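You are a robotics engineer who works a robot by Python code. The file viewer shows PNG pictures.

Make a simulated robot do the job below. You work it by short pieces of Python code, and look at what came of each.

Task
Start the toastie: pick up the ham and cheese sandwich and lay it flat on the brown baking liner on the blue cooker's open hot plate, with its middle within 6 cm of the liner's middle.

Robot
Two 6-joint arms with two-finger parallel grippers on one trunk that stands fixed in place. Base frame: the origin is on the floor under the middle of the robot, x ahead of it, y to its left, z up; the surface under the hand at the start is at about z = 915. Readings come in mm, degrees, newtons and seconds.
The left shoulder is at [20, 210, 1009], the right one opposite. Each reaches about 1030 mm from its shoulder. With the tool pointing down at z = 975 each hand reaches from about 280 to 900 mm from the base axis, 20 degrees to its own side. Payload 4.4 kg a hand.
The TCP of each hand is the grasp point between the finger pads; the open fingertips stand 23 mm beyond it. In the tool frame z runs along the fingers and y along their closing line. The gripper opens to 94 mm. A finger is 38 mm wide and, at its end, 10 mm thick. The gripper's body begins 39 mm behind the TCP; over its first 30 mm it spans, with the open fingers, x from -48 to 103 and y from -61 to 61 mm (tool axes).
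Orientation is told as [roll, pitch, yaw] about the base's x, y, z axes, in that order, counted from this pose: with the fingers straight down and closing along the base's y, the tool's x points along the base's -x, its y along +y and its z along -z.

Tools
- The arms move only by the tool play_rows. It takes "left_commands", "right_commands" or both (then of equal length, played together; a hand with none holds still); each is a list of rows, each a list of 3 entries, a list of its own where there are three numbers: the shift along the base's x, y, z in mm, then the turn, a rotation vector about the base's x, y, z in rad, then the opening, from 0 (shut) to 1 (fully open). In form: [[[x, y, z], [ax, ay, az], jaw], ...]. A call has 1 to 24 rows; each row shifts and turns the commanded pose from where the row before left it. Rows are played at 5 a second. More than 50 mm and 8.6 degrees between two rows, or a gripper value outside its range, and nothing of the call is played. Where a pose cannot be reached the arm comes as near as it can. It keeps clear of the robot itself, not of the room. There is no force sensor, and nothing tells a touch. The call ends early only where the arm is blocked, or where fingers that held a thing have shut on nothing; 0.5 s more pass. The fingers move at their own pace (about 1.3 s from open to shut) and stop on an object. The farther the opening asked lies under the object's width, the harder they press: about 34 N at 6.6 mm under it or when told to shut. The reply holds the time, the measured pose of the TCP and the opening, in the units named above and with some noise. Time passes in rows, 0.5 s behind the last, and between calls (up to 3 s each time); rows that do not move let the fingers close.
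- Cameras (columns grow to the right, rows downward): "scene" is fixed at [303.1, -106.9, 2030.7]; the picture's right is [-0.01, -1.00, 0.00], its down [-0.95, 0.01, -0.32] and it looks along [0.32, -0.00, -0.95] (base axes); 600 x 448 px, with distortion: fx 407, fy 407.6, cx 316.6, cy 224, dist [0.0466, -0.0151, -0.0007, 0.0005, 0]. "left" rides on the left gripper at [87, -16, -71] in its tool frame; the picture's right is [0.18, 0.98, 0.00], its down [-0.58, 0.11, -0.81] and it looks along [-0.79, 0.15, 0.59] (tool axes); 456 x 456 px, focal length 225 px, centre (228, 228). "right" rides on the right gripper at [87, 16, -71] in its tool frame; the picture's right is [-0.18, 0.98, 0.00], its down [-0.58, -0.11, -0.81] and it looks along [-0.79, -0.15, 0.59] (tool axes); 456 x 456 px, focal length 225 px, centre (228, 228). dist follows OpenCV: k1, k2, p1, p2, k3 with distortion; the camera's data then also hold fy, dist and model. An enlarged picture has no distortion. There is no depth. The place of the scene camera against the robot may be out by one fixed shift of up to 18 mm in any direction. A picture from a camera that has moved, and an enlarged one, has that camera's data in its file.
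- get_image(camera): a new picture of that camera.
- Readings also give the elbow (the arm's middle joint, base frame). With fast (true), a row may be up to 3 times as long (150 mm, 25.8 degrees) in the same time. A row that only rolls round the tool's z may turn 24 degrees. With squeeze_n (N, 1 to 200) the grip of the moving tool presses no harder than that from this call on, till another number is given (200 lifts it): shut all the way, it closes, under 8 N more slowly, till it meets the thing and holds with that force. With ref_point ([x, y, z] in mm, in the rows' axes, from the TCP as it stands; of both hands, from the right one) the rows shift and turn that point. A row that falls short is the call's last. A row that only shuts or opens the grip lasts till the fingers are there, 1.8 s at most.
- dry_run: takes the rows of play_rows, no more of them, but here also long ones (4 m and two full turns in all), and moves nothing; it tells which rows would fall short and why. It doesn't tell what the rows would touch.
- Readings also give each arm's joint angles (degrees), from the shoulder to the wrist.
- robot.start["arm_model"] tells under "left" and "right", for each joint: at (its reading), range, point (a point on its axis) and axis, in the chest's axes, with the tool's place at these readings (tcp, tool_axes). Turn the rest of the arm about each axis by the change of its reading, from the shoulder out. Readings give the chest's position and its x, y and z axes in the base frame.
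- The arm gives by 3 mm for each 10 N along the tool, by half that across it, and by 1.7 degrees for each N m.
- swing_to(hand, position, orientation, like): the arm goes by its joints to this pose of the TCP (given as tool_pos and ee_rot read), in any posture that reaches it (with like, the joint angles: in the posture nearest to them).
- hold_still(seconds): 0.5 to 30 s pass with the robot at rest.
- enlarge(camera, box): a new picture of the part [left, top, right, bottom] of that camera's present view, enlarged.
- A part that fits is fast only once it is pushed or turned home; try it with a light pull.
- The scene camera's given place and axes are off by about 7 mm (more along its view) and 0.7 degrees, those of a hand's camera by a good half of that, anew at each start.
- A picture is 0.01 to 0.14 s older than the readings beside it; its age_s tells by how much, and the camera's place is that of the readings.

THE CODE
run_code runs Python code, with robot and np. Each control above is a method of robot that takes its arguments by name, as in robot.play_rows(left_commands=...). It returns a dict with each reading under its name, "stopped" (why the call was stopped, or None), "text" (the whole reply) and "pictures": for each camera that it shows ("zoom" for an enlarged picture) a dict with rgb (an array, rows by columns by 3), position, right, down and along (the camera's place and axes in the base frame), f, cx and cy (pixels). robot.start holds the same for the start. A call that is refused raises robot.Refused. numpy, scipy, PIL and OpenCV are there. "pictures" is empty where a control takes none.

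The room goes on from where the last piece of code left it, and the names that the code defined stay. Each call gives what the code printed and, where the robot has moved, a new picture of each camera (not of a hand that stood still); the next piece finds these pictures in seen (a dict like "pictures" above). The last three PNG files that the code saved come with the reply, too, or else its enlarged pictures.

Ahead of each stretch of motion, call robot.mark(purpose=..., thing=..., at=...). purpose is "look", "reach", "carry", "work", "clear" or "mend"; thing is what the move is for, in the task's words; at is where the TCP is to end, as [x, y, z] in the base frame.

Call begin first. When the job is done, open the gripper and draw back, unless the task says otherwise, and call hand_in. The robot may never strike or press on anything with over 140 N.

Request:
begin()

```text
The code runs in /workdir/runs/start0.
t: 0.0
left_tool_pos: [607.0, 168.4, 1158.1]
left_ee_rot: [0.0, 0.0, -11.8]
left_finger_gap: 93.8
left_joint angles: [-20.7, 26.0, 0.0, 90.9, -19.7, 71.5, 16.6]
left_elbow: [245.1, 268.7, 1417.3]
right_tool_pos: [630.0, -387.4, 1150.0]
right_ee_rot: [-0.1, -0.1, -11.8]
right_finger_gap: 93.7
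right_joint angles: [-0.8, 25.2, 0.0, 81.9, -20.9, 74.2, 18.5]
right_elbow: [254.8, -346.8, 1392.9]
chest position: [0.1, 0.6, 1007.8]
chest axes: [[1.0, 0.0, 0.0], [0.0, 1.0, 0.0], [0.0, 0.0, 1.0]]
at 0 s; pictures: scene, right, left
```

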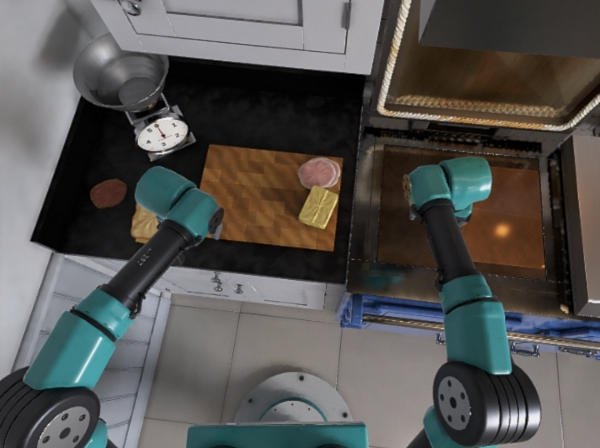

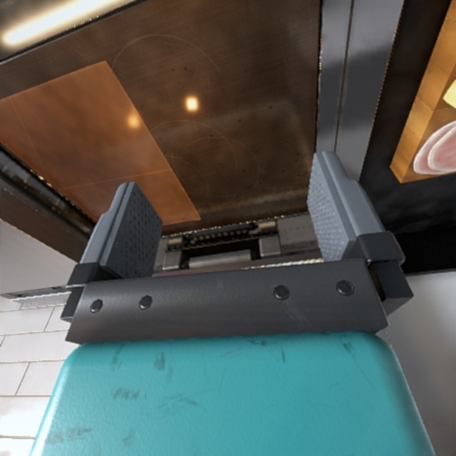

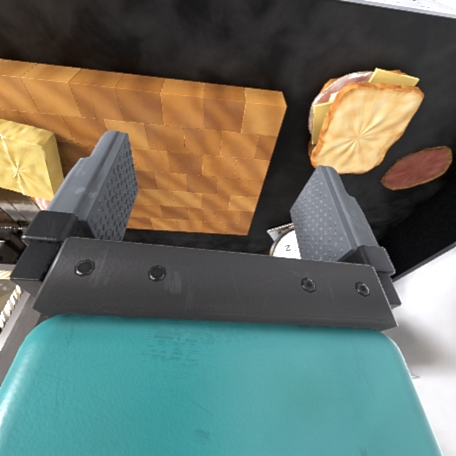

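```python
from PIL import Image
import json
print(robot.start.keys())
for k,v in robot.start['pictures'].items():
    print(k,{a:b for a,b in v.items() if a!='rgb'})
print(robot.start['arm_model'])
z1=robot.enlarge(camera='left',box=[290,45,456,211])['pictures']['zoom']
z2=robot.enlarge(camera='scene',box=[70,140,250,280])['pictures']['zoom']
z3=robot.enlarge(camera='scene',box=[350,110,600,320])['pictures']['zoom']
for z in (z1,z2,z3): print(z['rgb'].shape,{a:b for a,b in z.items() if a!='rgb'})
```

```text
dict_keys(['stopped', 'text', 't', 'left_tool_pos', 'left_ee_rot', 'left_finger_gap', 'left_joint angles', 'left_elbow', 'right_tool_pos', 'right_ee_rot', 'right_finger_gap', 'right_joint angles', 'right_elbow', 'chest position', 'chest axes', 'pictures', 'arm_model'])
scene {'position': array([ 303.1, -106.9, 2030.7]), 'right': array([-0.0149, -0.9999,  0.    ]), 'down': array([-0.9467,  0.0141, -0.322 ]), 'along': array([ 0.3219, -0.0048, -0.9468]), 'f': 407.0, 'cx': 316.6, 'cy': 224.0, 'fy': 407.6, 'dist': array([ 0.0466, -0.0151, -0.0007,  0.0005,  0.    ]), 'model': 'radial', 'age_s': 0.113}
right {'position': array([ 549.7, -353.4, 1221.1]), 'right': array([ 0.3807,  0.9247, -0.    ]), 'down': array([ 0.5479, -0.2255,  0.8056]), 'along': array([ 0.745 , -0.3067, -0.5925]), 'f': 225.2, 'cx': 228.0, 'cy': 228.0, 'age_s': 0.119}
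left {'position': array([ 517.7,  169.5, 1228.1]), 'right': array([ 1.980e-02,  9.998e-01, -4.000e-04]), 'down': array([ 0.5904, -0.0114,  0.807 ]), 'along': array([ 0.8069, -0.0162, -0.5905]), 'f': 225.2, 'cx': 228.0, 'cy': 228.0, 'age_s': 0.117}
{'left': {'at': [-20.71, 26.02, 0.0, 90.92, -19.74, 71.47, 16.62], 'range': [[-129.0, 129.0], [-84.0, 118.0], [0.0, 0.0], [2.0, 147.0], [-164.0, 164.0], [-115.0, 115.0], [-172.0, 172.0]], 'point': [[20.0, 148.4, -167.7], [20.0, 209.6, 0.0], [77.6, 232.4, 125.9], [246.4, 267.2, 407.2], [362.6, 220.0, 406.1], [606.2, 168.4, 326.1], [606.2, 168.4, 256.1]], 'axis': [[0.0, 0.3429, 0.9394], [0.3536, 0.8787, -0.3207], [0.0, 0.0, 0.0], [0.3536, 0.8787, -0.3207], [-0.8339, 0.4515, 0.3175], [0.476, 0.8794, -0.0004], [0.0, 0.0005, 1.0]], 'slides': [False, False, False, False, False, False, False], 'tcp': [606.2, 168.3, 149.1], 'tool_axes': [[-0.9789, 0.2046, -0.0001], [0.2046, 0.9788, -0.0005], [0.0, -0.0005, -1.0]]}, 'right': {'at': [-0.79, 25.23, 0.0, 81.85, -20.87, 74.25, 18.55], 'range': [[-129.0, 129.0], [-84.0, 118.0], [0.0, 0.0], [2.0, 147.0], [-164.0, 164.0], [-115.0, 115.0], [-172.0, 172.0]], 'point': [[20.0, -148.4, -167.7], [20.0, -209.6, 0.0], [79.8, -252.4, 119.5], [256.4, -345.6, 382.0], [381.8, -345.5, 386.7], [630.8, -387.1, 318.3], [630.8, -387.1, 248.3]], 'axis': [[0.0, 0.3429, -0.9394], [-0.0138, 0.9393, 0.3429], [0.0, 0.0, 0.0], [-0.0138, 0.9393, 0.3429], [0.9558, 0.1131, -0.2715], [-0.1175, 0.9931, 0.0], [-0.0001, 0.0, -1.0]], 'slides': [False, False, False, False, False, False, False], 'tcp': [630.8, -387.1, 141.3], 'tool_axes': [[-0.9789, 0.2045, 0.0001], [0.2045, 0.9789, 0.0], [-0.0001, 0.0, -1.0]]}}
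(456, 456, 3) {'position': array([ 517.7,  169.5, 1228.1]), 'right': array([ 1.980e-02,  9.998e-01, -4.000e-04]), 'down': array([ 0.5904, -0.0114,  0.807 ]), 'along': array([ 0.8069, -0.0162, -0.5905]), 'f': 618.6, 'cx': -170.3, 'cy': 502.7, 'age_s': 0.117}
(447, 600, 3) {'position': array([ 303.1, -106.9, 2030.7]), 'right': array([-0.0149, -0.9999,  0.    ]), 'down': array([-0.9467,  0.0141, -0.322 ]), 'along': array([ 0.3219, -0.0048, -0.9468]), 'f': 1304.7, 'cx': 796.2, 'cy': 267.8, 'age_s': 0.113}
(447, 600, 3) {'position': array([ 303.1, -106.9, 2030.7]), 'right': array([-0.0149, -0.9999,  0.    ]), 'down': array([-0.9467,  0.0141, -0.322 ]), 'along': array([ 0.3219, -0.0048, -0.9468]), 'f': 870.2, 'cx': -32.8, 'cy': 242.2, 'age_s': 0.113}
at 0 s; pictures: 002_zoom.png, 003_zoom.png, 004_zoom.png
```

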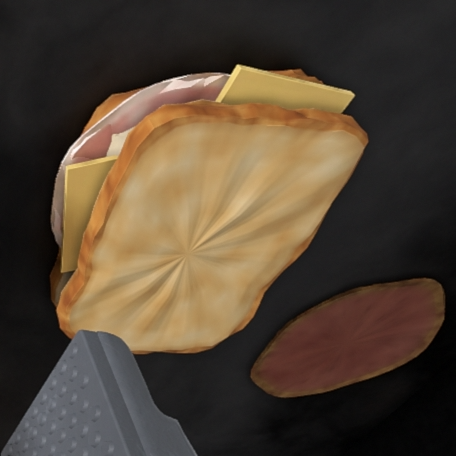

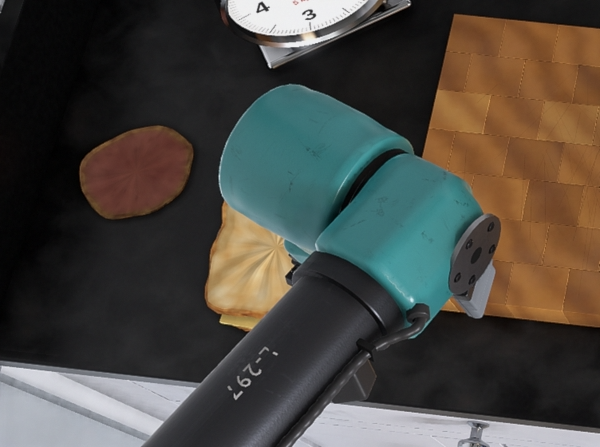

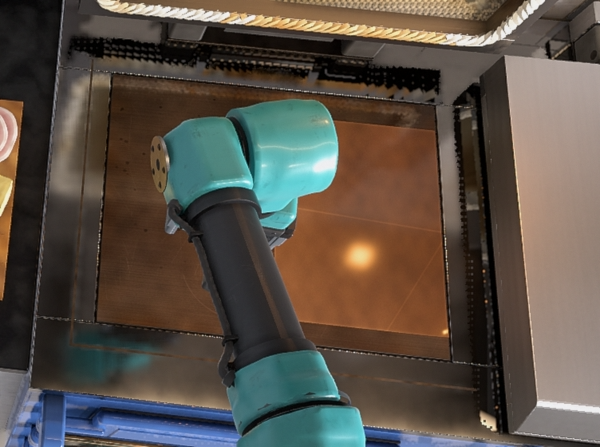

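```python
import cv2
def ray(c,u,v):
    if 'dist' in c and c.get('dist') is not None:
        K=np.array([[c['f'],0,c['cx']],[0,c.get('fy',c['f']),c['cy']],[0,0,1]])
        p=cv2.undistortPoints(np.array([[[u,v]]],float),K,np.array(c['dist']))[0,0]
    else:
        p=[(u-c['cx'])/c['f'],(v-c['cy'])/c.get('fy',c['f'])]
    d=np.array(c['along'])+p[0]*np.array(c['right'])+p[1]*np.array(c['down'])
    return np.array(c['position'],float),d/np.linalg.norm(d)
def onz(c,u,v,z):
    o,d=ray(c,u,v); return o+d*(z-o[2])/d[2]
def proj(c,P):
    q=np.array(P,float)-c['position']
    x,y,z=q@c['right'],q@c['down'],q@c['along']
    if 'dist' in c and c.get('dist') is not None:
        K=np.array([[c['f'],0,c['cx']],[0,c.get('fy',c['f']),c['cy']],[0,0,1]])
        return cv2.projectPoints(np.array([[x,y,z]]),np.zeros(3),np.zeros(3),K,np.array(c['dist']))[0][0,0]
    return np.array([c['cx']+c['f']*x/z,c['cy']+c['f']*y/z])
def tri(*obs):
    A=np.zeros((3,3));b=np.zeros(3);R=[]
    for c,u,v in obs:
        o,d=ray(c,u,v);M=np.eye(3)-np.outer(d,d);A+=M;b+=M@o;R.append((o,M))
    P=np.linalg.solve(A,b)
    return P,[round(float(np.linalg.norm(M@(P-o))),1) for o,M in R]
np.set_printoptions(precision=1,suppress=True)
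S0=robot.start['pictures']
print('bread centre',tri((z1,188,254),(z2,277,249)))
print('salami',tri((z1,350,337),(z2,136,172)))
print('cheese corner',tri((z1,354,94),(z2,220,323)))
for z in (915,935,950):
    print(z)
    for n,p in dict(c=(188,254),a=(366,138),b=(155,118),d=(66,330),e=(230,335)).items(): print('  ',n,onz(z1,*p,z))
print('board', [onz(S0['left'],*p,930) for p in [(284,92),(248,235)]],[onz(S0['scene'],*p,930) for p in [(209,145),(343,158),(334,251)]])
print('liner',[onz(S0['right'],*p,915) for p in [(106,61),(201,219)]],[onz(z3,*p,915) for p in [(436,131),(449,337),(303,323),(338,121)]])
print('counter edge',[onz(S0['scene'],*p,915) for p in [(31,241),(60,253),(200,269),(345,284)]])
za=robot.enlarge(camera='scene',box=[115,185,195,260])['pictures']['zoom']
zb=robot.enlarge(camera='right',box=[0,20,240,260])['pictures']['zoom']
zc=robot.enlarge(camera='scene',box=[20,20,380,320])['pictures']['zoom']
```

```text
bread centre (array([696.6, 345. , 945.8]), [0.6, 0.6])
salami (array([791.9, 508.3, 896.9]), [1.5, 1.5])
cheese corner (array([636.1, 398.3, 921.5]), [0.1, 0.1])
915
   c [716.5 363.6 915. ]
   a [657.4 421.2 915. ]
   b [646.7 317.6 915. ]
   d [767.  311.1 915. ]
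   e [772.8 414.7 915. ]
935
   c [703.8 351.2 935. ]
   a [648.5 405.1 935. ]
   b [638.5 308.1 935. ]
   d [751.1 302.  935. ]
   e [756.5 399.  935. ]
950
   c [694.3 341.9 950. ]
   a [641.8 393.  950. ]
   b [632.3 301.  950. ]
   d [739.1 295.2 950. ]
   e [744.3 387.3 950. ]
board [array([643.6, 235.7, 930. ]), array([953.7, 207.6, 930. ])] [array([935.6, 211.1, 930. ]), array([ 886.1, -195.2,  930. ]), array([ 597.1, -159.9,  930. ])]
liner [array([ 583.8, -518.1,  915. ]), array([ 881.7, -553.6,  915. ])] [array([ 838.8, -778.6,  915. ]), array([ 542.3, -739.7,  915. ]), array([ 563.8, -551.7,  915. ]), array([ 856.5, -642.3,  915. ])]
counter edge [array([643.7, 689.4, 915. ]), array([607.6, 603.6, 915. ]), array([555.2, 213.6, 915. ]), array([ 506.9, -188.2,  915. ])]
at 0 s; pictures: 005_zoom.png, 006_zoom.png, 007_zoom.png
```

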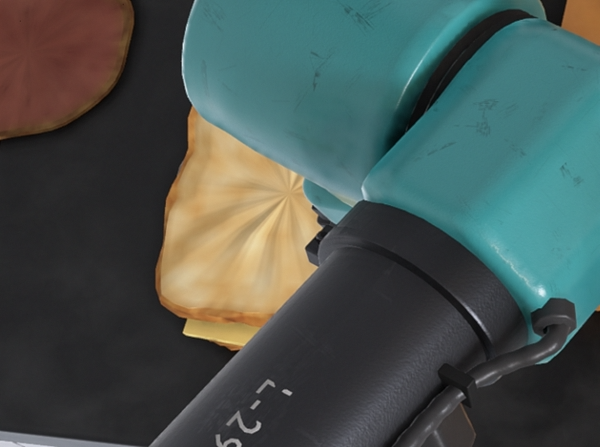

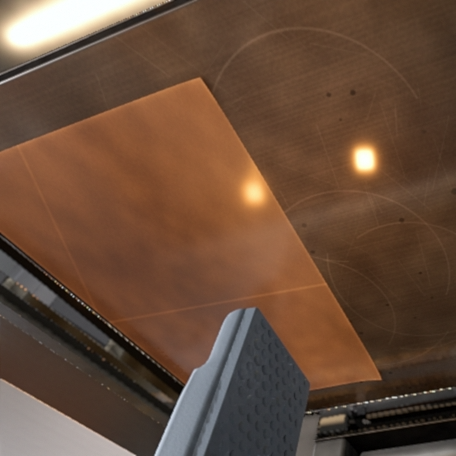

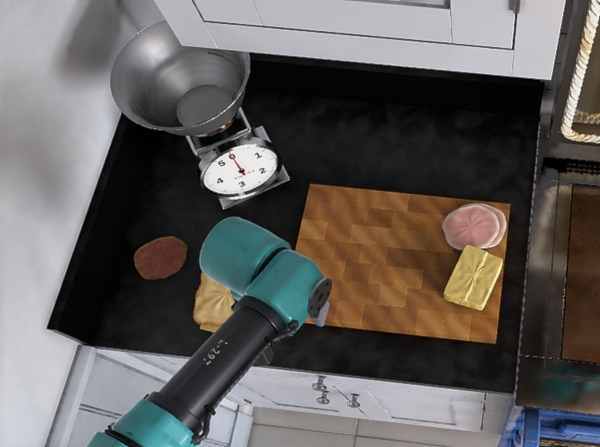

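```python
def ortho(c,z,x0,x1,y0,y1,s=4,grid=20):
    # up = +x, left = +y
    xs=np.arange(x1,x0,-1/s); ys=np.arange(y1,y0,-1/s)
    X,Y=np.meshgrid(xs,ys,indexing='ij')
    q=np.stack([X,Y,np.full_like(X,z)],-1)-c['position']
    zz=q@c['along']; a=q@c['right']/zz; b=q@c['down']/zz
    if c.get('dist') is not None:
        k=c['dist']; r2=a*a+b*b; f=1+k[0]*r2+k[1]*r2*r2
        a,b=a*f+2*k[2]*a*b+k[3]*(r2+2*a*a), b*f+k[2]*(r2+2*b*b)+2*k[3]*a*b
    u=(c['cx']+c['f']*a).astype(np.float32); v=(c['cy']+c.get('fy',c['f'])*b).astype(np.float32)
    im=cv2.remap(np.ascontiguousarray(c['rgb']),u,v,cv2.INTER_CUBIC)
    if grid:
        ov=im.copy()
        for x in range(int(np.ceil(x0/grid))*grid,int(x1),grid):
            r=int((x1-x)*s); cv2.line(ov,(0,r),(im.shape[1],r),(0,255,255),1); cv2.putText(im,str(x),(0,r),0,0.4,(0,255,0),1);cv2.putText(ov,str(x),(0,r),0,0.4,(0,255,0),1)
        for y in range(int(np.ceil(y0/grid))*grid,int(y1),grid):
            r=int((y1-y)*s); cv2.line(ov,(r,0),(r,im.shape[0]),(0,255,255),1); cv2.putText(im,str(y),(r,10),0,0.4,(0,255,0),1);cv2.putText(ov,str(y),(r,10),0,0.4,(0,255,0),1)
        im=cv2.addWeighted(im,0.7,ov,0.3,0)
    return im
Image.fromarray(ortho(z1,945,600,780,260,430,s=4)).save('o1.png')
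Image.fromarray(ortho(za,945,600,780,260,430,s=4)).save('o2.png')
zl=robot.enlarge(camera='left',box=[300,60,385,145])['pictures']['zoom']
g=(255*(zl['rgb']/255.)**0.7).astype(np.uint8)
Image.fromarray(g).resize((900,900),Image.BICUBIC).save('o3.png')
print('board far-left', tri((S0['left'],248,235),(zc,310,184)))
print('liner far right?',)
```

```text
board far-left (array([926.8, 205. , 948.3]), [0.2, 0.2])
liner far right?
at 0 s; pictures: o1.png, o2.png, o3.png
```

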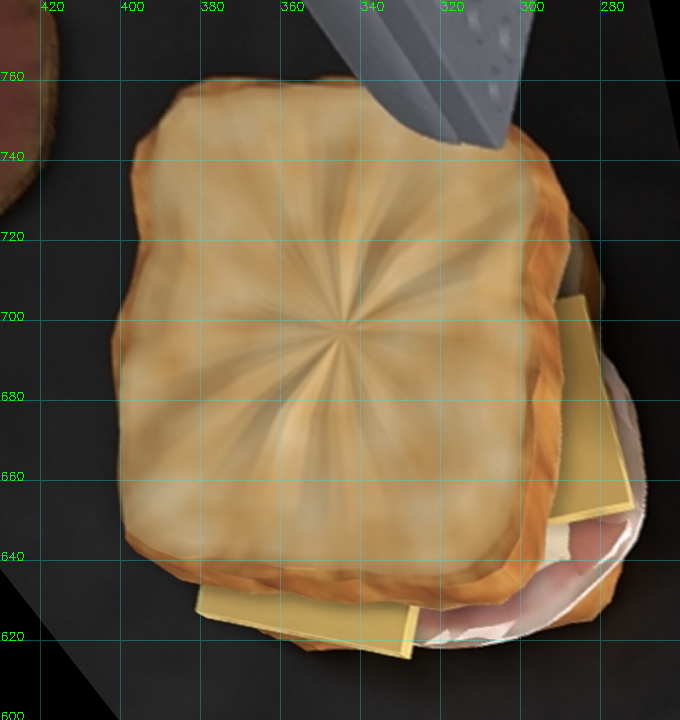

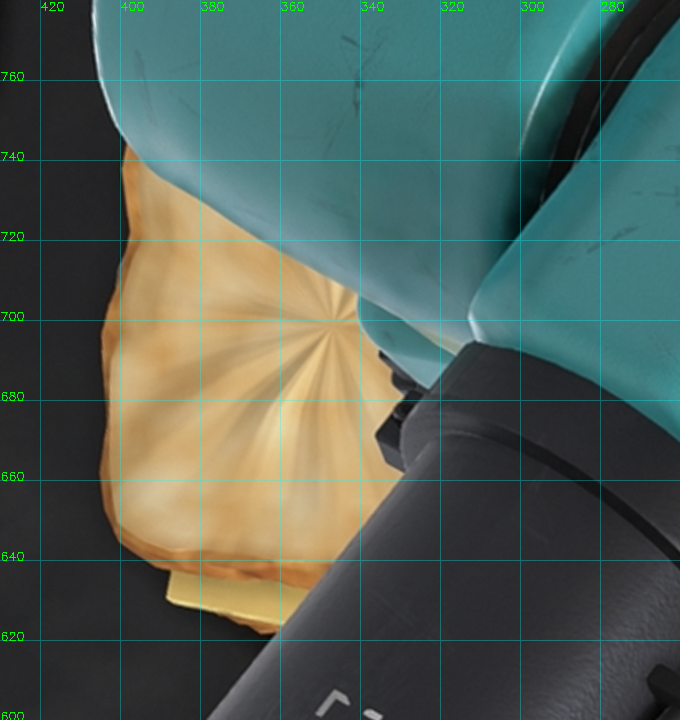

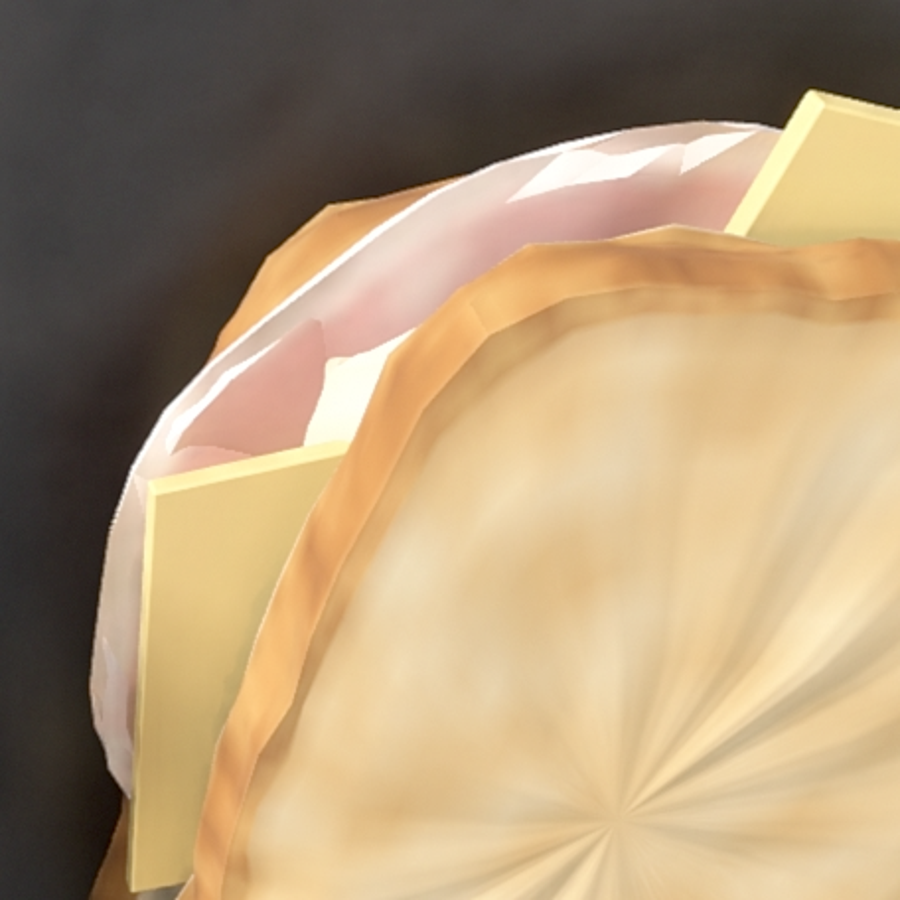

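```python
def hires(cam,n=3):
    # mosaic of enlarged tiles as one pinhole picture
    W=456; st=W//n; out=np.zeros((W*n,W*n,3),np.uint8); c0=None
    for i in range(n):
        for j in range(n):
            z=robot.enlarge(camera=cam,box=[j*st,i*st,(j+1)*st,(i+1)*st])['pictures']['zoom']
            out[i*W:(i+1)*W,j*W:(j+1)*W]=z['rgb']
            if c0 is None: c0=dict(z)
    c0['rgb']=out
    return c0
L0=hires('left'); R0=hires('right')
print({a:b for a,b in L0.items() if a!='rgb'})
zd=robot.enlarge(camera='scene',box=[20,225,280,345])['pictures']['zoom']
Image.fromarray((255*(L0['rgb'][:900]/255.)**0.7).astype(np.uint8)).save('L0.png')
Image.fromarray((255*(R0['rgb'][:900]/255.)**0.7).astype(np.uint8)).save('R0.png')
Image.fromarray(zd['rgb']).resize((1200,894),Image.BICUBIC).save('zd.png')
```

```text
{'position': array([ 517.7,  169.5, 1228.1]), 'right': array([ 0.,  1., -0.]), 'down': array([ 0.6, -0. ,  0.8]), 'along': array([ 0.8, -0. , -0.6]), 'f': 675.6, 'cx': 684.0, 'cy': 684.0, 'age_s': 0.117}
at 0 s; pictures: L0.png, R0.png, zd.png
```

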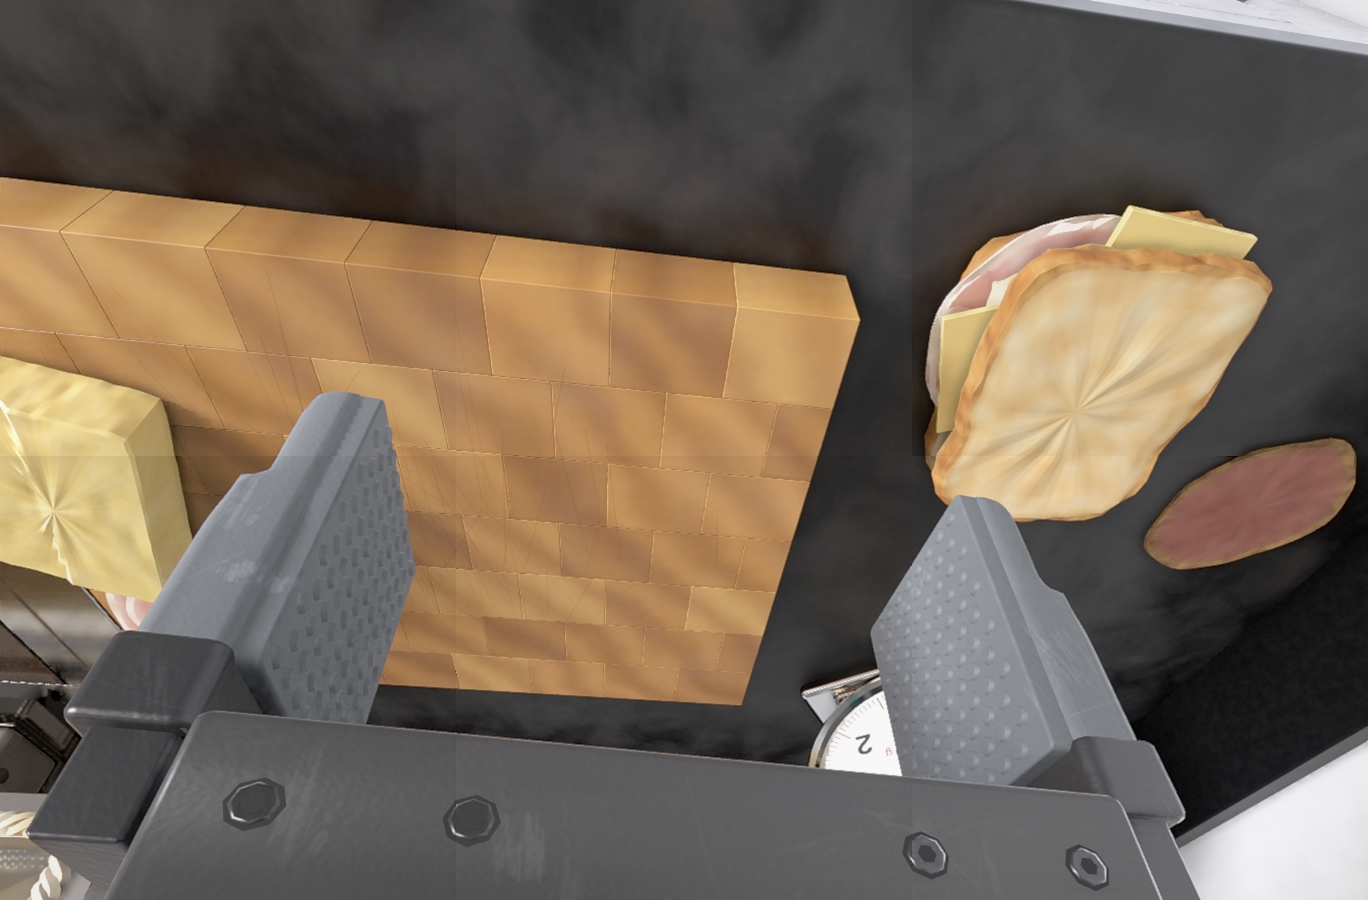

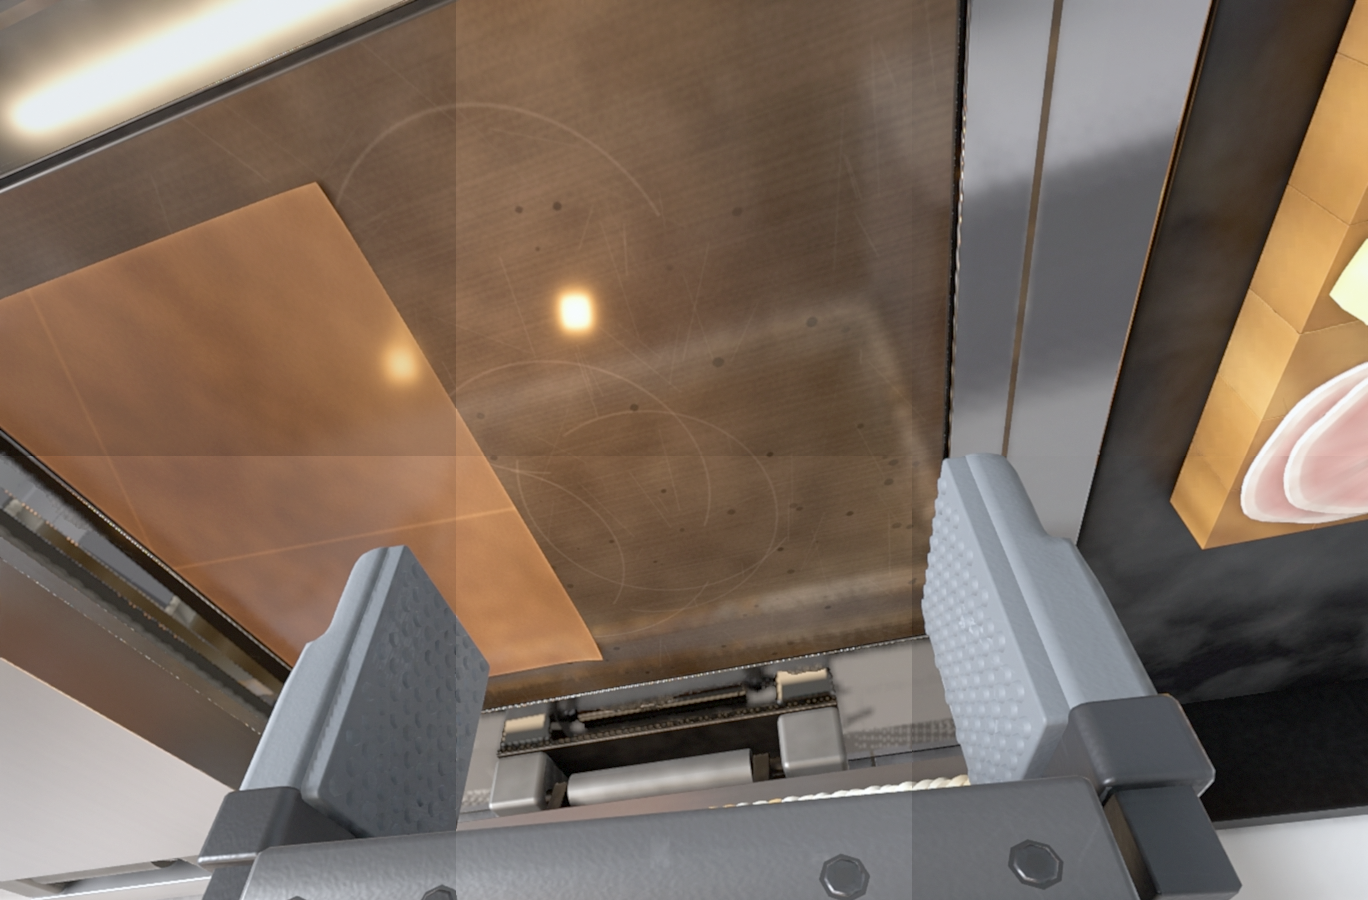

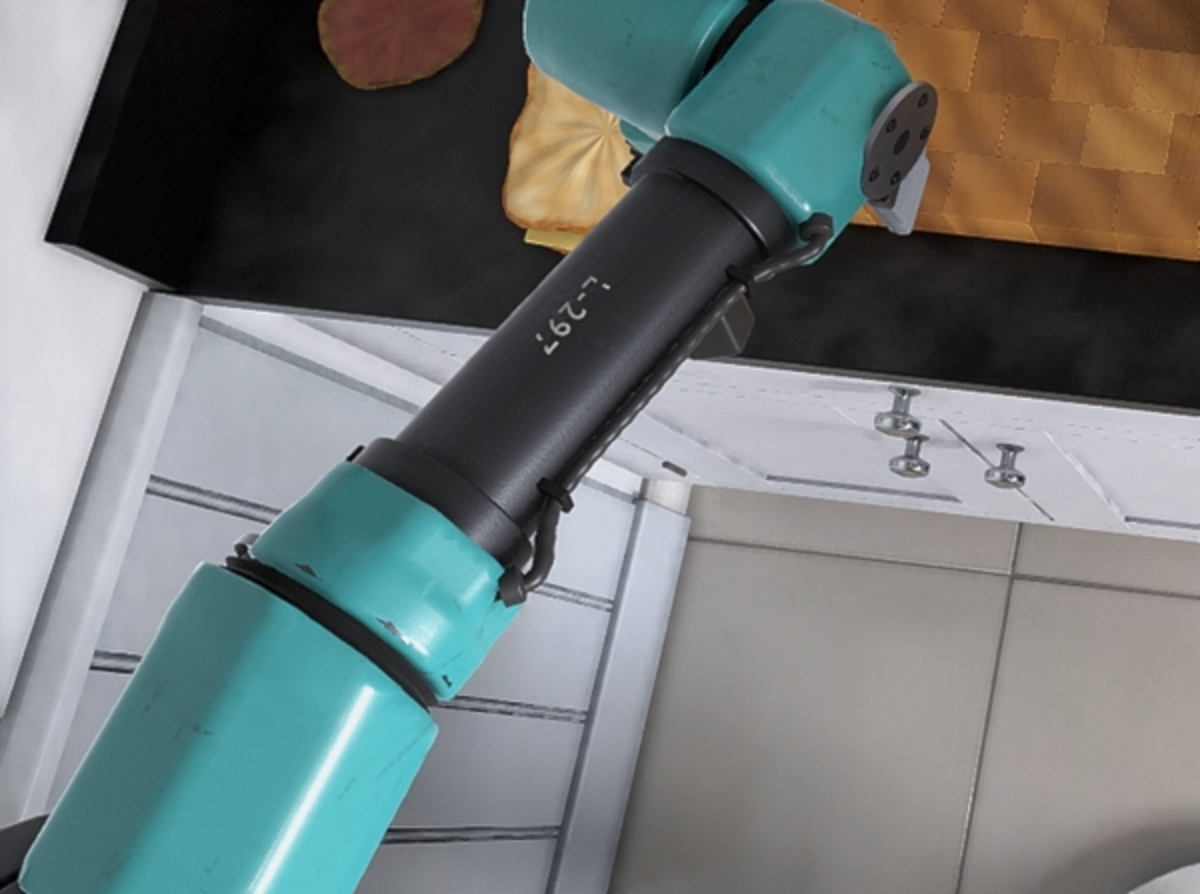

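```python
from scipy.spatial.transform import Rotation as Rot
from scipy.optimize import least_squares
print('edge',[onz(L0,*p,915) for p in [(1006,0),(1200,30),(1367,57)]])
B0=onz(L0,845,276,915);print('board bottom corner',B0,onz(L0,113,190,915))
for z in (945,950,955): print(z,onz(L0,859,320,z),onz(L0,62,231,z),onz(L0,742,704,z))
print('right cam: board far right bottom',onz(R0,1171,502,915),[onz(R0,1202,548,z) for z in (950,955)])
print('tri far right', tri((R0,1202,548),(zc,510,204)))
print('liner',[onz(R0,*p,915) for p in [(317,182),(602,659),(0,298),(513,510),(180,567)]])
R_0=np.array([[-1,0,0],[0,1,0],[0,0,-1]],float) # columns tool axes
def Rof(rpy): return Rot.from_euler('xyz',rpy,degrees=True).as_matrix()@R_0
def rpyof(R): return Rot.from_matrix(R@R_0.T).as_euler('xyz',degrees=True)
AM=robot.start['arm_model']; CH=np.array(robot.start['chest position'])
def fk(h,q):
    m=AM[h]; R=np.eye(3); t=np.zeros(3); pts=[]
    for i in range(7):
        p=np.array(m['point'][i]); pts.append(R@p+t+CH)
        a=np.array(m['axis'][i]); 
        Ri=Rot.from_rotvec(a*np.radians(q[i]-m['at'][i])).as_matrix()
        t=t+R@(p-Ri@p); R=R@Ri
    return R@np.array(m['tcp'])+t+CH, R@np.array(m['tool_axes']).T, np.array(pts)
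idx=[0,1,3,4,5,6]
def ik(h,P,R,q0):
    rg=np.array(AM[h]['range'])[idx]
    def f(x):
        q=np.zeros(7);q[idx]=x;p,r,_=fk(h,q)
        return np.r_[p-P,200*Rot.from_matrix(r@R.T).as_rotvec()]
    s=least_squares(f,np.clip(np.array(q0,float)[idx],rg[:,0]+.01,rg[:,1]-.01),bounds=(rg[:,0],rg[:,1]))
    q=np.zeros(7);q[idx]=s.x;return q,np.linalg.norm(s.fun)
def side(yaw,tilt,s=1):
    # fingers along yaw, tilted down; s=1: tool y up (camera on the left), s=-1: tool y down (camera on the right)
    y,t=np.radians([yaw,tilt]); z=np.array([np.cos(y)*np.cos(t),np.sin(y)*np.cos(t),-np.sin(t)])
    up=np.array([np.cos(y)*np.sin(t),np.sin(y)*np.sin(t),np.cos(t)])*s
    return np.c_[np.cross(up,z),up,z]
qR=robot.start['right_joint angles']
rng=np.random.default_rng(0)
def allik(h,P,R):
    rg=np.array(AM[h]['range']); sols=[]
    for i in range(25):
        q,e=ik(h,np.array(P,float),R,rng.uniform(rg[:,0],rg[:,1]))
        if e<0.5 and not any(np.abs(q-s).max()<2 for s in sols): sols.append(q)
    return sols
for s in (1,-1):
    for n,P,R in [('pinch',[545,335,935],side(0,0,s)),('place',[660,-645,975],side(-7,25,s)),('place30',[665,-628,975],side(-30,25,s))]:
        print(s,n,'x axis',R[:,0])
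        for q in allik('right',P,R): print('    ',q,'elbow',fk('right',q)[2][3],'wrist',fk('right',q)[2][5])
```

```text
edge [array([566.3, 274.4, 915. ]), array([574.9, 342.6, 915. ]), array([582.9, 404.4, 915. ])]
board bottom corner [649.9 236.  915. ] [612.8 -56.8 915. ]
945 [654.1 238.2 945. ] [616. -63. 945.] [930.4 204.1 945. ]
950 [651.7 237.  950. ] [614.3 -58.9 950. ] [923.1 203.5 950. ]
955 [649.3 235.8 955. ] [612.5 -54.8 955. ] [915.8 202.9 955. ]
right cam: board far right bottom [ 879.4 -194.4  915. ] [array([ 882.6, -192.6,  950. ]), array([ 876.4, -195.5,  955. ])]
tri far right (array([ 874.9, -194.1,  954.2]), [2.2, 2.2])
liner [array([ 583.4, -518.2,  915. ]), array([ 883.4, -555.4,  915. ]), array([ 563.2, -677.3,  915. ]), array([ 743.9, -538.1,  915. ]), array([ 702.8, -753.8,  915. ])]
1 pinch x axis [-0.  1.  0.]
     [ -50.1   72.4    0.   100.8 -129.7   85.7 -115.2] elbow [ 314.1   86.2 1224. ] wrist [368. 335. 935.]
     [-57.8  73.9   0.   81.4  60.2 -77.1  48.7] elbow [ 265.7  126.1 1226.1] wrist [368. 335. 935.]
1 place x axis [0.1 1.  0. ]
     [ 38.9  33.1   0.   82.7  97.4  22.  -38.3] elbow [ 245.4 -506.7 1292.3] wrist [ 500.8 -625.4 1049.8]
     [ 32.9  31.8   0.  101.7 -38.4 -26.8  97.5] elbow [ 256.2 -481.3 1308.5] wrist [ 500.8 -625.4 1049.8]
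1 place30 x axis [0.5 0.9 0. ]
     [ 24.8  32.5   0.   94.8  26.1 -25.4  51. ] elbow [ 279.7 -449.4 1316.2] wrist [ 526.1 -547.8 1049.8]
-1 pinch x axis [ 0. -1.  0.]
     [ -57.8   73.9    0.    81.4   60.2  -77.2 -131.3] elbow [ 265.7  126.1 1226.1] wrist [368. 335. 935.]
     [ -50.1   72.4    0.   100.9 -129.7   85.7   64.8] elbow [ 314.1   86.2 1224. ] wrist [368. 335. 935.]
-1 place x axis [-0.1 -1.  -0. ]
     [ 32.9  31.8   0.  101.7 -38.4 -26.8 -82.5] elbow [ 256.2 -481.3 1308.5] wrist [ 500.8 -625.5 1049.8]
     [ 38.9  33.1   0.   82.7  97.4  22.  141.7] elbow [ 245.4 -506.7 1292.3] wrist [ 500.8 -625.5 1049.8]
-1 place30 x axis [-0.5 -0.9  0. ]
     [  24.8   32.5    0.    94.8   26.1  -25.4 -129. ] elbow [ 279.7 -449.4 1316.2] wrist [ 526.1 -547.8 1049.8]
at 0 s; pictures: none, as the robot has not moved
```

```python
from scipy.interpolate import CubicSpline, PchipInterpolator
from scipy.spatial.transform import Slerp
cmd={h:dict(P=np.array(robot.start[h+'_tool_pos'],float),R=Rof(robot.start[h+'_ee_rot']),j=1.0) for h in ('left','right')}
def rows_from(h,poses,commit=False):
    P,R=cmd[h]['P'],cmd[h]['R'];rows=[]
    for p,r,j in poses:
        rows.append([[float(a) for a in np.array(p)-P],[float(a) for a in Rot.from_matrix(r@R.T).as_rotvec()],float(j)]);P,R=np.array(p,float),r
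    if commit: cmd[h].update(P=P,R=R,j=poses[-1][2])
    return rows
def bez(h,ctrl,R=None,j=None,n=8,ease=True):
    c=cmd[h];pts=np.array([c['P']]+[np.array(p,float) for p in ctrl]);R=c['R'] if R is None else R;j=c['j'] if j is None else j
    sl=Slerp([0,1],Rot.from_matrix([c['R'],R]));out=[]
    for k in range(1,n+1):
        t=k/n
        if ease: t=0.35*t+0.65*(3*t*t-2*t**3)
        t=min(t,1.0);q=pts.copy()
        while len(q)>1:q=(1-t)*q[:-1]+t*q[1:]
        out.append((q[0],sl(t).as_matrix(),c['j']+(j-c['j'])*t))
    return out
def show(r):
    print('stopped:',r['stopped'])
    for h in ('left','right'): print(h,r[h+'_tool_pos'],r[h+'_ee_rot'],r[h+'_finger_gap'],r[h+'_joint angles'])
def play(left=None,right=None,**kw):
    a={}
    if left:a['left_commands']=rows_from('left',left)
    if right:a['right_commands']=rows_from('right',right)
    r=robot.play_rows(**a,**kw)
    if left:rows_from('left',left,True)
    if right:rows_from('right',right,True)
    show(r);return r
def dry(left=None,right=None):
    a={}
    if left:a['left_commands']=rows_from('left',left)
    if right:a['right_commands']=rows_from('right',right)
    print(robot.dry_run(**a)['text'])
def gam(a,g=0.7): return Image.fromarray((255*(a/255.)**g).astype(np.uint8))
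robot.mark(purpose='reach',thing='ham and cheese sandwich',at=[795,350,942])
r=play(left=bez('left',[[620,255,1150],[665,310,1125]],Rof([0,0,-4]),0.7,n=6))
L1=hires('left'); gam(L1['rgb'][:900]).save('L1.png')
```

```text
stopped: None
left [663.3, 310.5, 1124.1] [0.3, -0.2, -3.9] 65.5 [-6.4, 30.2, 0.0, 81.5, -21.3, 71.7, 9.8]
right [630.1, -387.4, 1150.0] [-0.1, -0.1, -11.8] 93.7 [-0.8, 25.2, 0.0, 81.8, -20.9, 74.3, 18.5]
at 2 s; pictures: scene, left, L1.png
```

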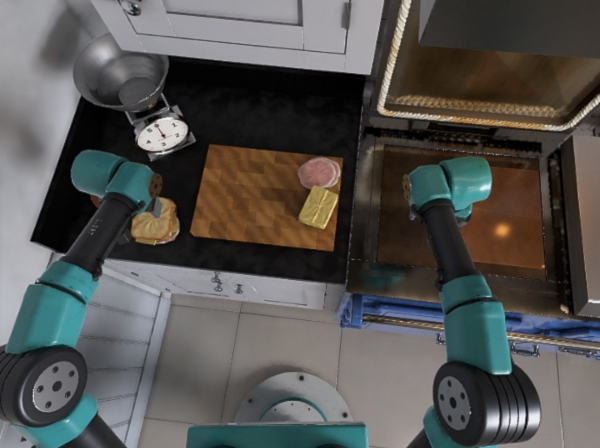

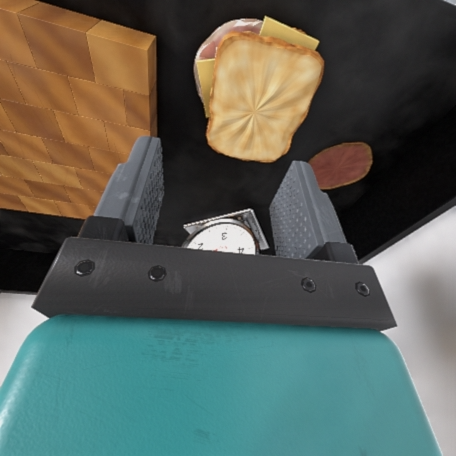

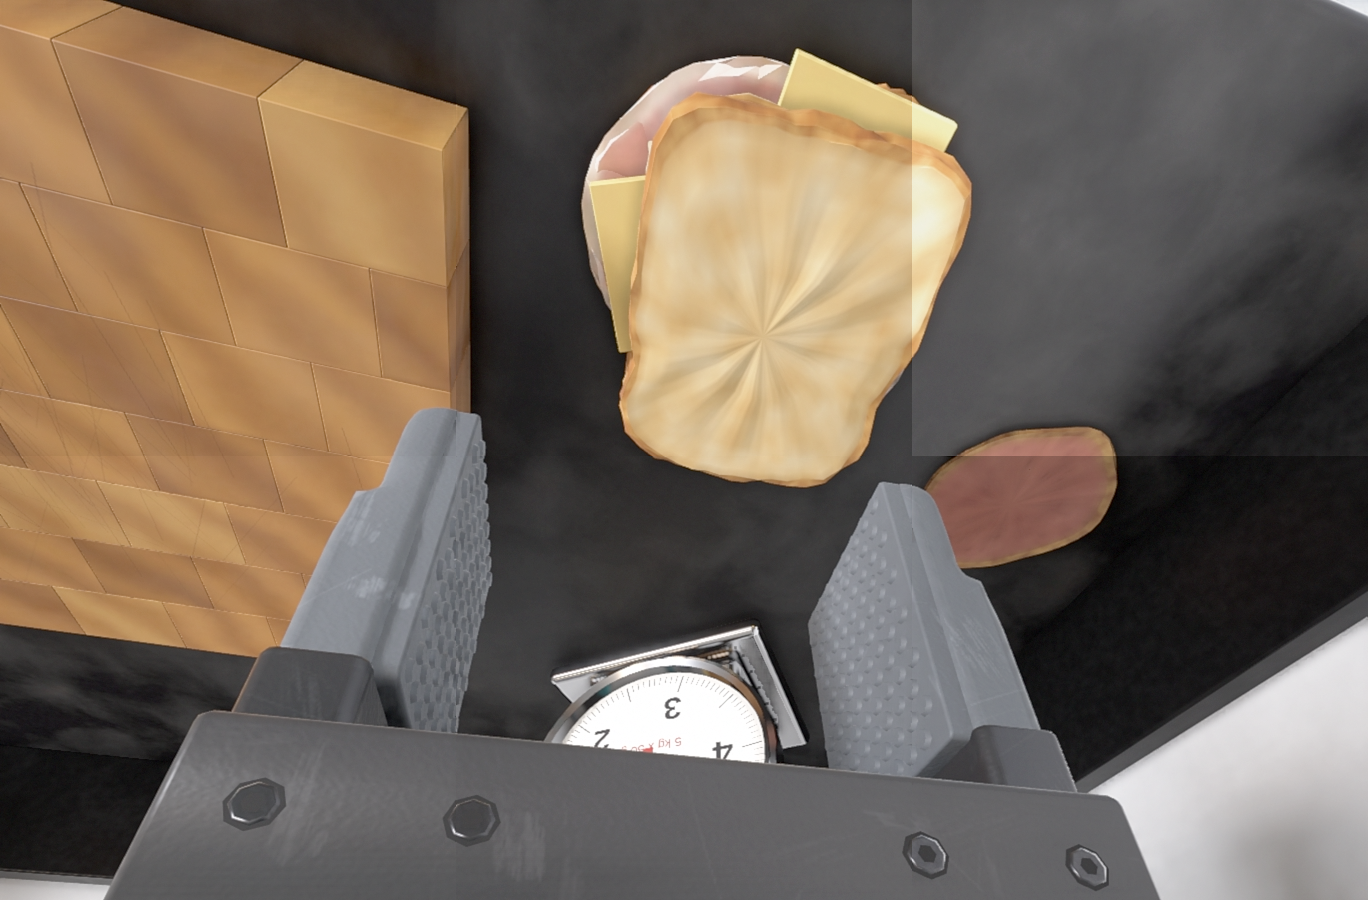

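```python
M={'bread centre':((1076,413),(762,338)),'cheese1':((1129,207),(797,49)),'cheese2':((1256,237),(957,125)),'cheese3':((942,317),(590,183)),'cheese4':((937,432),(619,352)),
'board top':((859,320),(443,151)),'board bot':((845,276),(468,109)),'b2top':((738,308),(259,97)),'b2bot':((734,263),(303,60)),'b3':((726,397),(287,247)),'b4':((661,467),(192,423)),'scale':((802,691),(552,676)),'botbread':((1198,211),(887,84))}
for k,(a,b) in M.items(): print(k,tri((L0,*a),(L1,*b)))
print('scale corner',onz(L1,755,626,920),onz(L1,552,676,925))
print('edge',onz(L1,1330,3,915),onz(L1,1367,22,915))
a=ortho(L0,950,600,790,260,430,s=4);b=ortho(L1,950,600,790,260,430,s=4)
Image.fromarray(np.hstack([a,b])).save('o1.png')
ze=robot.enlarge(camera='scene',box=[115,185,205,255])['pictures']['zoom']
Image.fromarray(ze['rgb']).resize((1200,894),Image.BICUBIC).save('o2.png')
# finger profile in tool frame from start picture
Rl=Rof(robot.start['left_ee_rot']);Pl=np.array(robot.start['left_tool_pos'])
def toolplane(c,u,v,ax,val,P,R):
    o,d=ray(c,u,v);o=R.T@(o-P);d=R.T@d;return o+d*(val-o[ax])/d[ax]
for p in [(956,497),(871,630),(1052,755),(900,775)]: print('pad',toolplane(L0,*p,1,47,Pl,Rl))
for p in [(956,497),(1000,505),(1045,585),(1060,592),(1135,738),(1152,745),(1184,815),(1072,745)]: print('prof',toolplane(L0,*p,0,19,Pl,Rl))
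```

```text
bread centre (array([694.3, 341.6, 951.2]), [0.5, 0.5])
cheese1 (array([622.5, 338.4, 926.6]), [0.1, 0.1])
cheese2 (array([633.3, 392.3, 928.9]), [0.4, 0.4])
cheese3 (array([662.5, 278.3, 926.8]), [0.2, 0.2])
cheese4 (array([716.2, 290.3, 930.9]), [0.4, 0.4])
board top (array([652.1, 237.1, 949.6]), [0.2, 0.2])
board bot (array([652.1, 237.1, 909.9]), [0.1, 0.1])
b2top (array([645.6, 188.3, 950.4]), [0.3, 0.3])
b2bot (array([645.1, 188.2, 912.1]), [0.1, 0.1])
b3 (array([682.1, 184.4, 953.4]), [0.4, 0.4])
b4 (array([709. , 156.1, 988.5]), [14.1, 14.1])
scale (array([950.5, 253.3, 920. ]), [0.4, 0.4])
botbread (array([627.3, 369.4, 920.6]), [1.0, 1.0])
scale corner [885.  379.8 920. ] [944.2 254.1 925. ]
edge [596.6 493.8 915. ] [599.  508.4 915. ]
pad [18.  47.  31.6]
pad [-20.6  47.   32. ]
pad [ 18.2  47.  -23.3]
pad [-21.4  47.   -5.3]
prof [19.  46.1 30.1]
prof [19.  54.8 29.9]
prof [19.  57.   9.9]
prof [19.  59.3  8.7]
prof [ 19.   60.8 -19.6]
prof [ 19.   63.2 -20.4]
prof [ 19.   63.  -31.2]
prof [ 19.   50.  -21.9]
at 2 s; pictures: o1.png, o2.png
```

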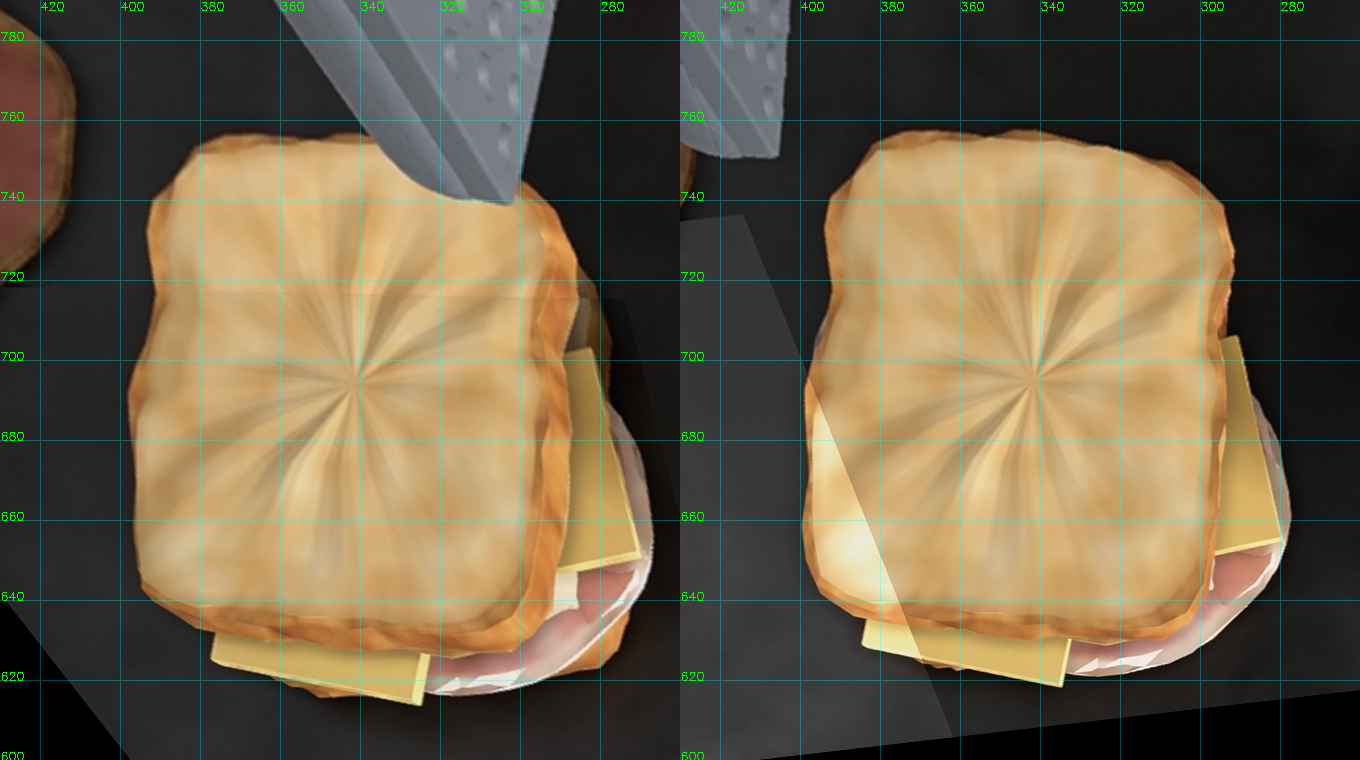

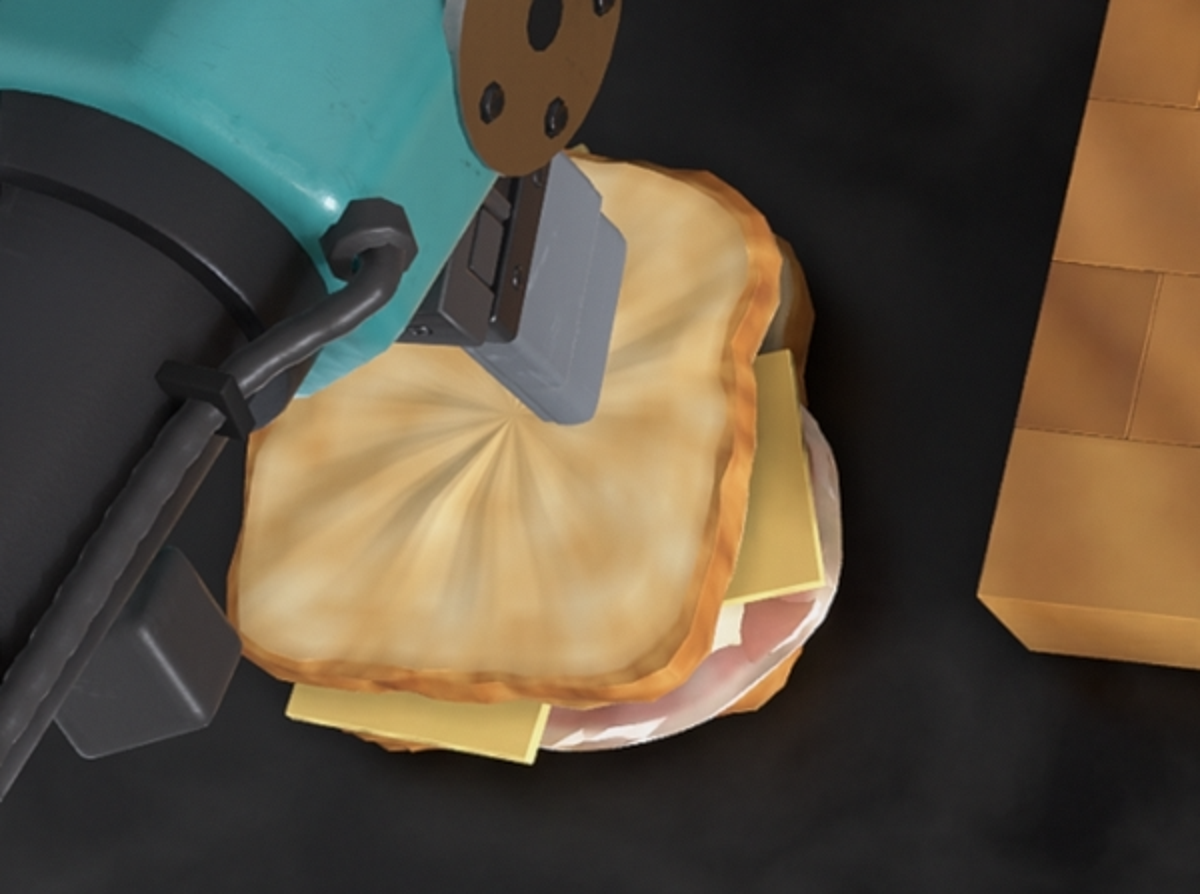

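```python
def crop(c,pts,w=40,s=4,g=0.8):
    ims=[]
    for u,v in pts:
        u,v=int(u),int(v)
        a=np.array(gam(c['rgb'],g).crop((u-w,v-w,u+w,v+w)).resize((2*w*s,2*w*s),Image.BICUBIC))
        cv2.circle(a,(w*s,w*s),3,(255,0,0),1);ims.append(a)
    return np.hstack(ims)
pL0=[(956,497),(871,630),(383,400),(414,570)];pL1=[(879,483),(808,625),(479,415),(492,580)];pR0=[(944,459),(922,603),(405,546),(489,668)]
Image.fromarray(np.vstack([crop(L0,pL0),crop(L1,pL1),crop(R0,pR0)])).save('o1.png')
def camtool(c,P,R): return dict(position=R.T@(c['position']-P),right=R.T@c['right'],down=R.T@c['down'],along=R.T@c['along'],f=c['f'],cx=c['cx'],cy=c['cy'])
def tips(g): return [(19,g/2,23),(-19,g/2,23),(19,-g/2,23),(-19,-g/2,23)]
Rr=Rof(robot.start['right_ee_rot']);Pr=np.array(robot.start['right_tool_pos'])
CAL={}
for n,ct,px,PP in [('left',camtool(L0,Pl,Rl),pL0+pL1,tips(93.8)+tips(65.5)),('right',camtool(R0,Pr,Rr),pR0,tips(93.7))]:
    def f(x):
        Q=Rot.from_rotvec(np.radians(x[3:])).as_matrix()
        c=dict(ct,position=ct['position']+x[:3],right=Q@ct['right'],down=Q@ct['down'],along=Q@ct['along'])
        return np.r_[np.concatenate([proj(c,P)-p for P,p in zip(PP,px)])/2,x[:3]/4,x[3:]/0.3]
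    s=least_squares(f,np.zeros(6));CAL[n]=s.x;print(n,ct['position'],s.x,s.fun*2)
```

```text
left [ 87.6 -17.2 -70. ] [-3.4  4.6 -1.4  0.2 -0.6 -0.1] [ 0.9 -3.3 -3.4  3.6  1.  -2.5  2.7  4.1  0.5 -2.3 -2.9  0.3  1.2 -1.3
 -1.3  3.8 -1.7  2.3 -0.7  1.4 -3.9 -0.5]
right [ 85.4  16.7 -71.3] [ 6.2  0.7  1.  -0.5 -0.4  0.3] [-1.2 -4.2 -0.7  8.8 -0.3 -3.3  2.8  0.1  3.1  0.3  0.5 -3.4 -2.5  1.8]
at 2 s; pictures: o1.png
```

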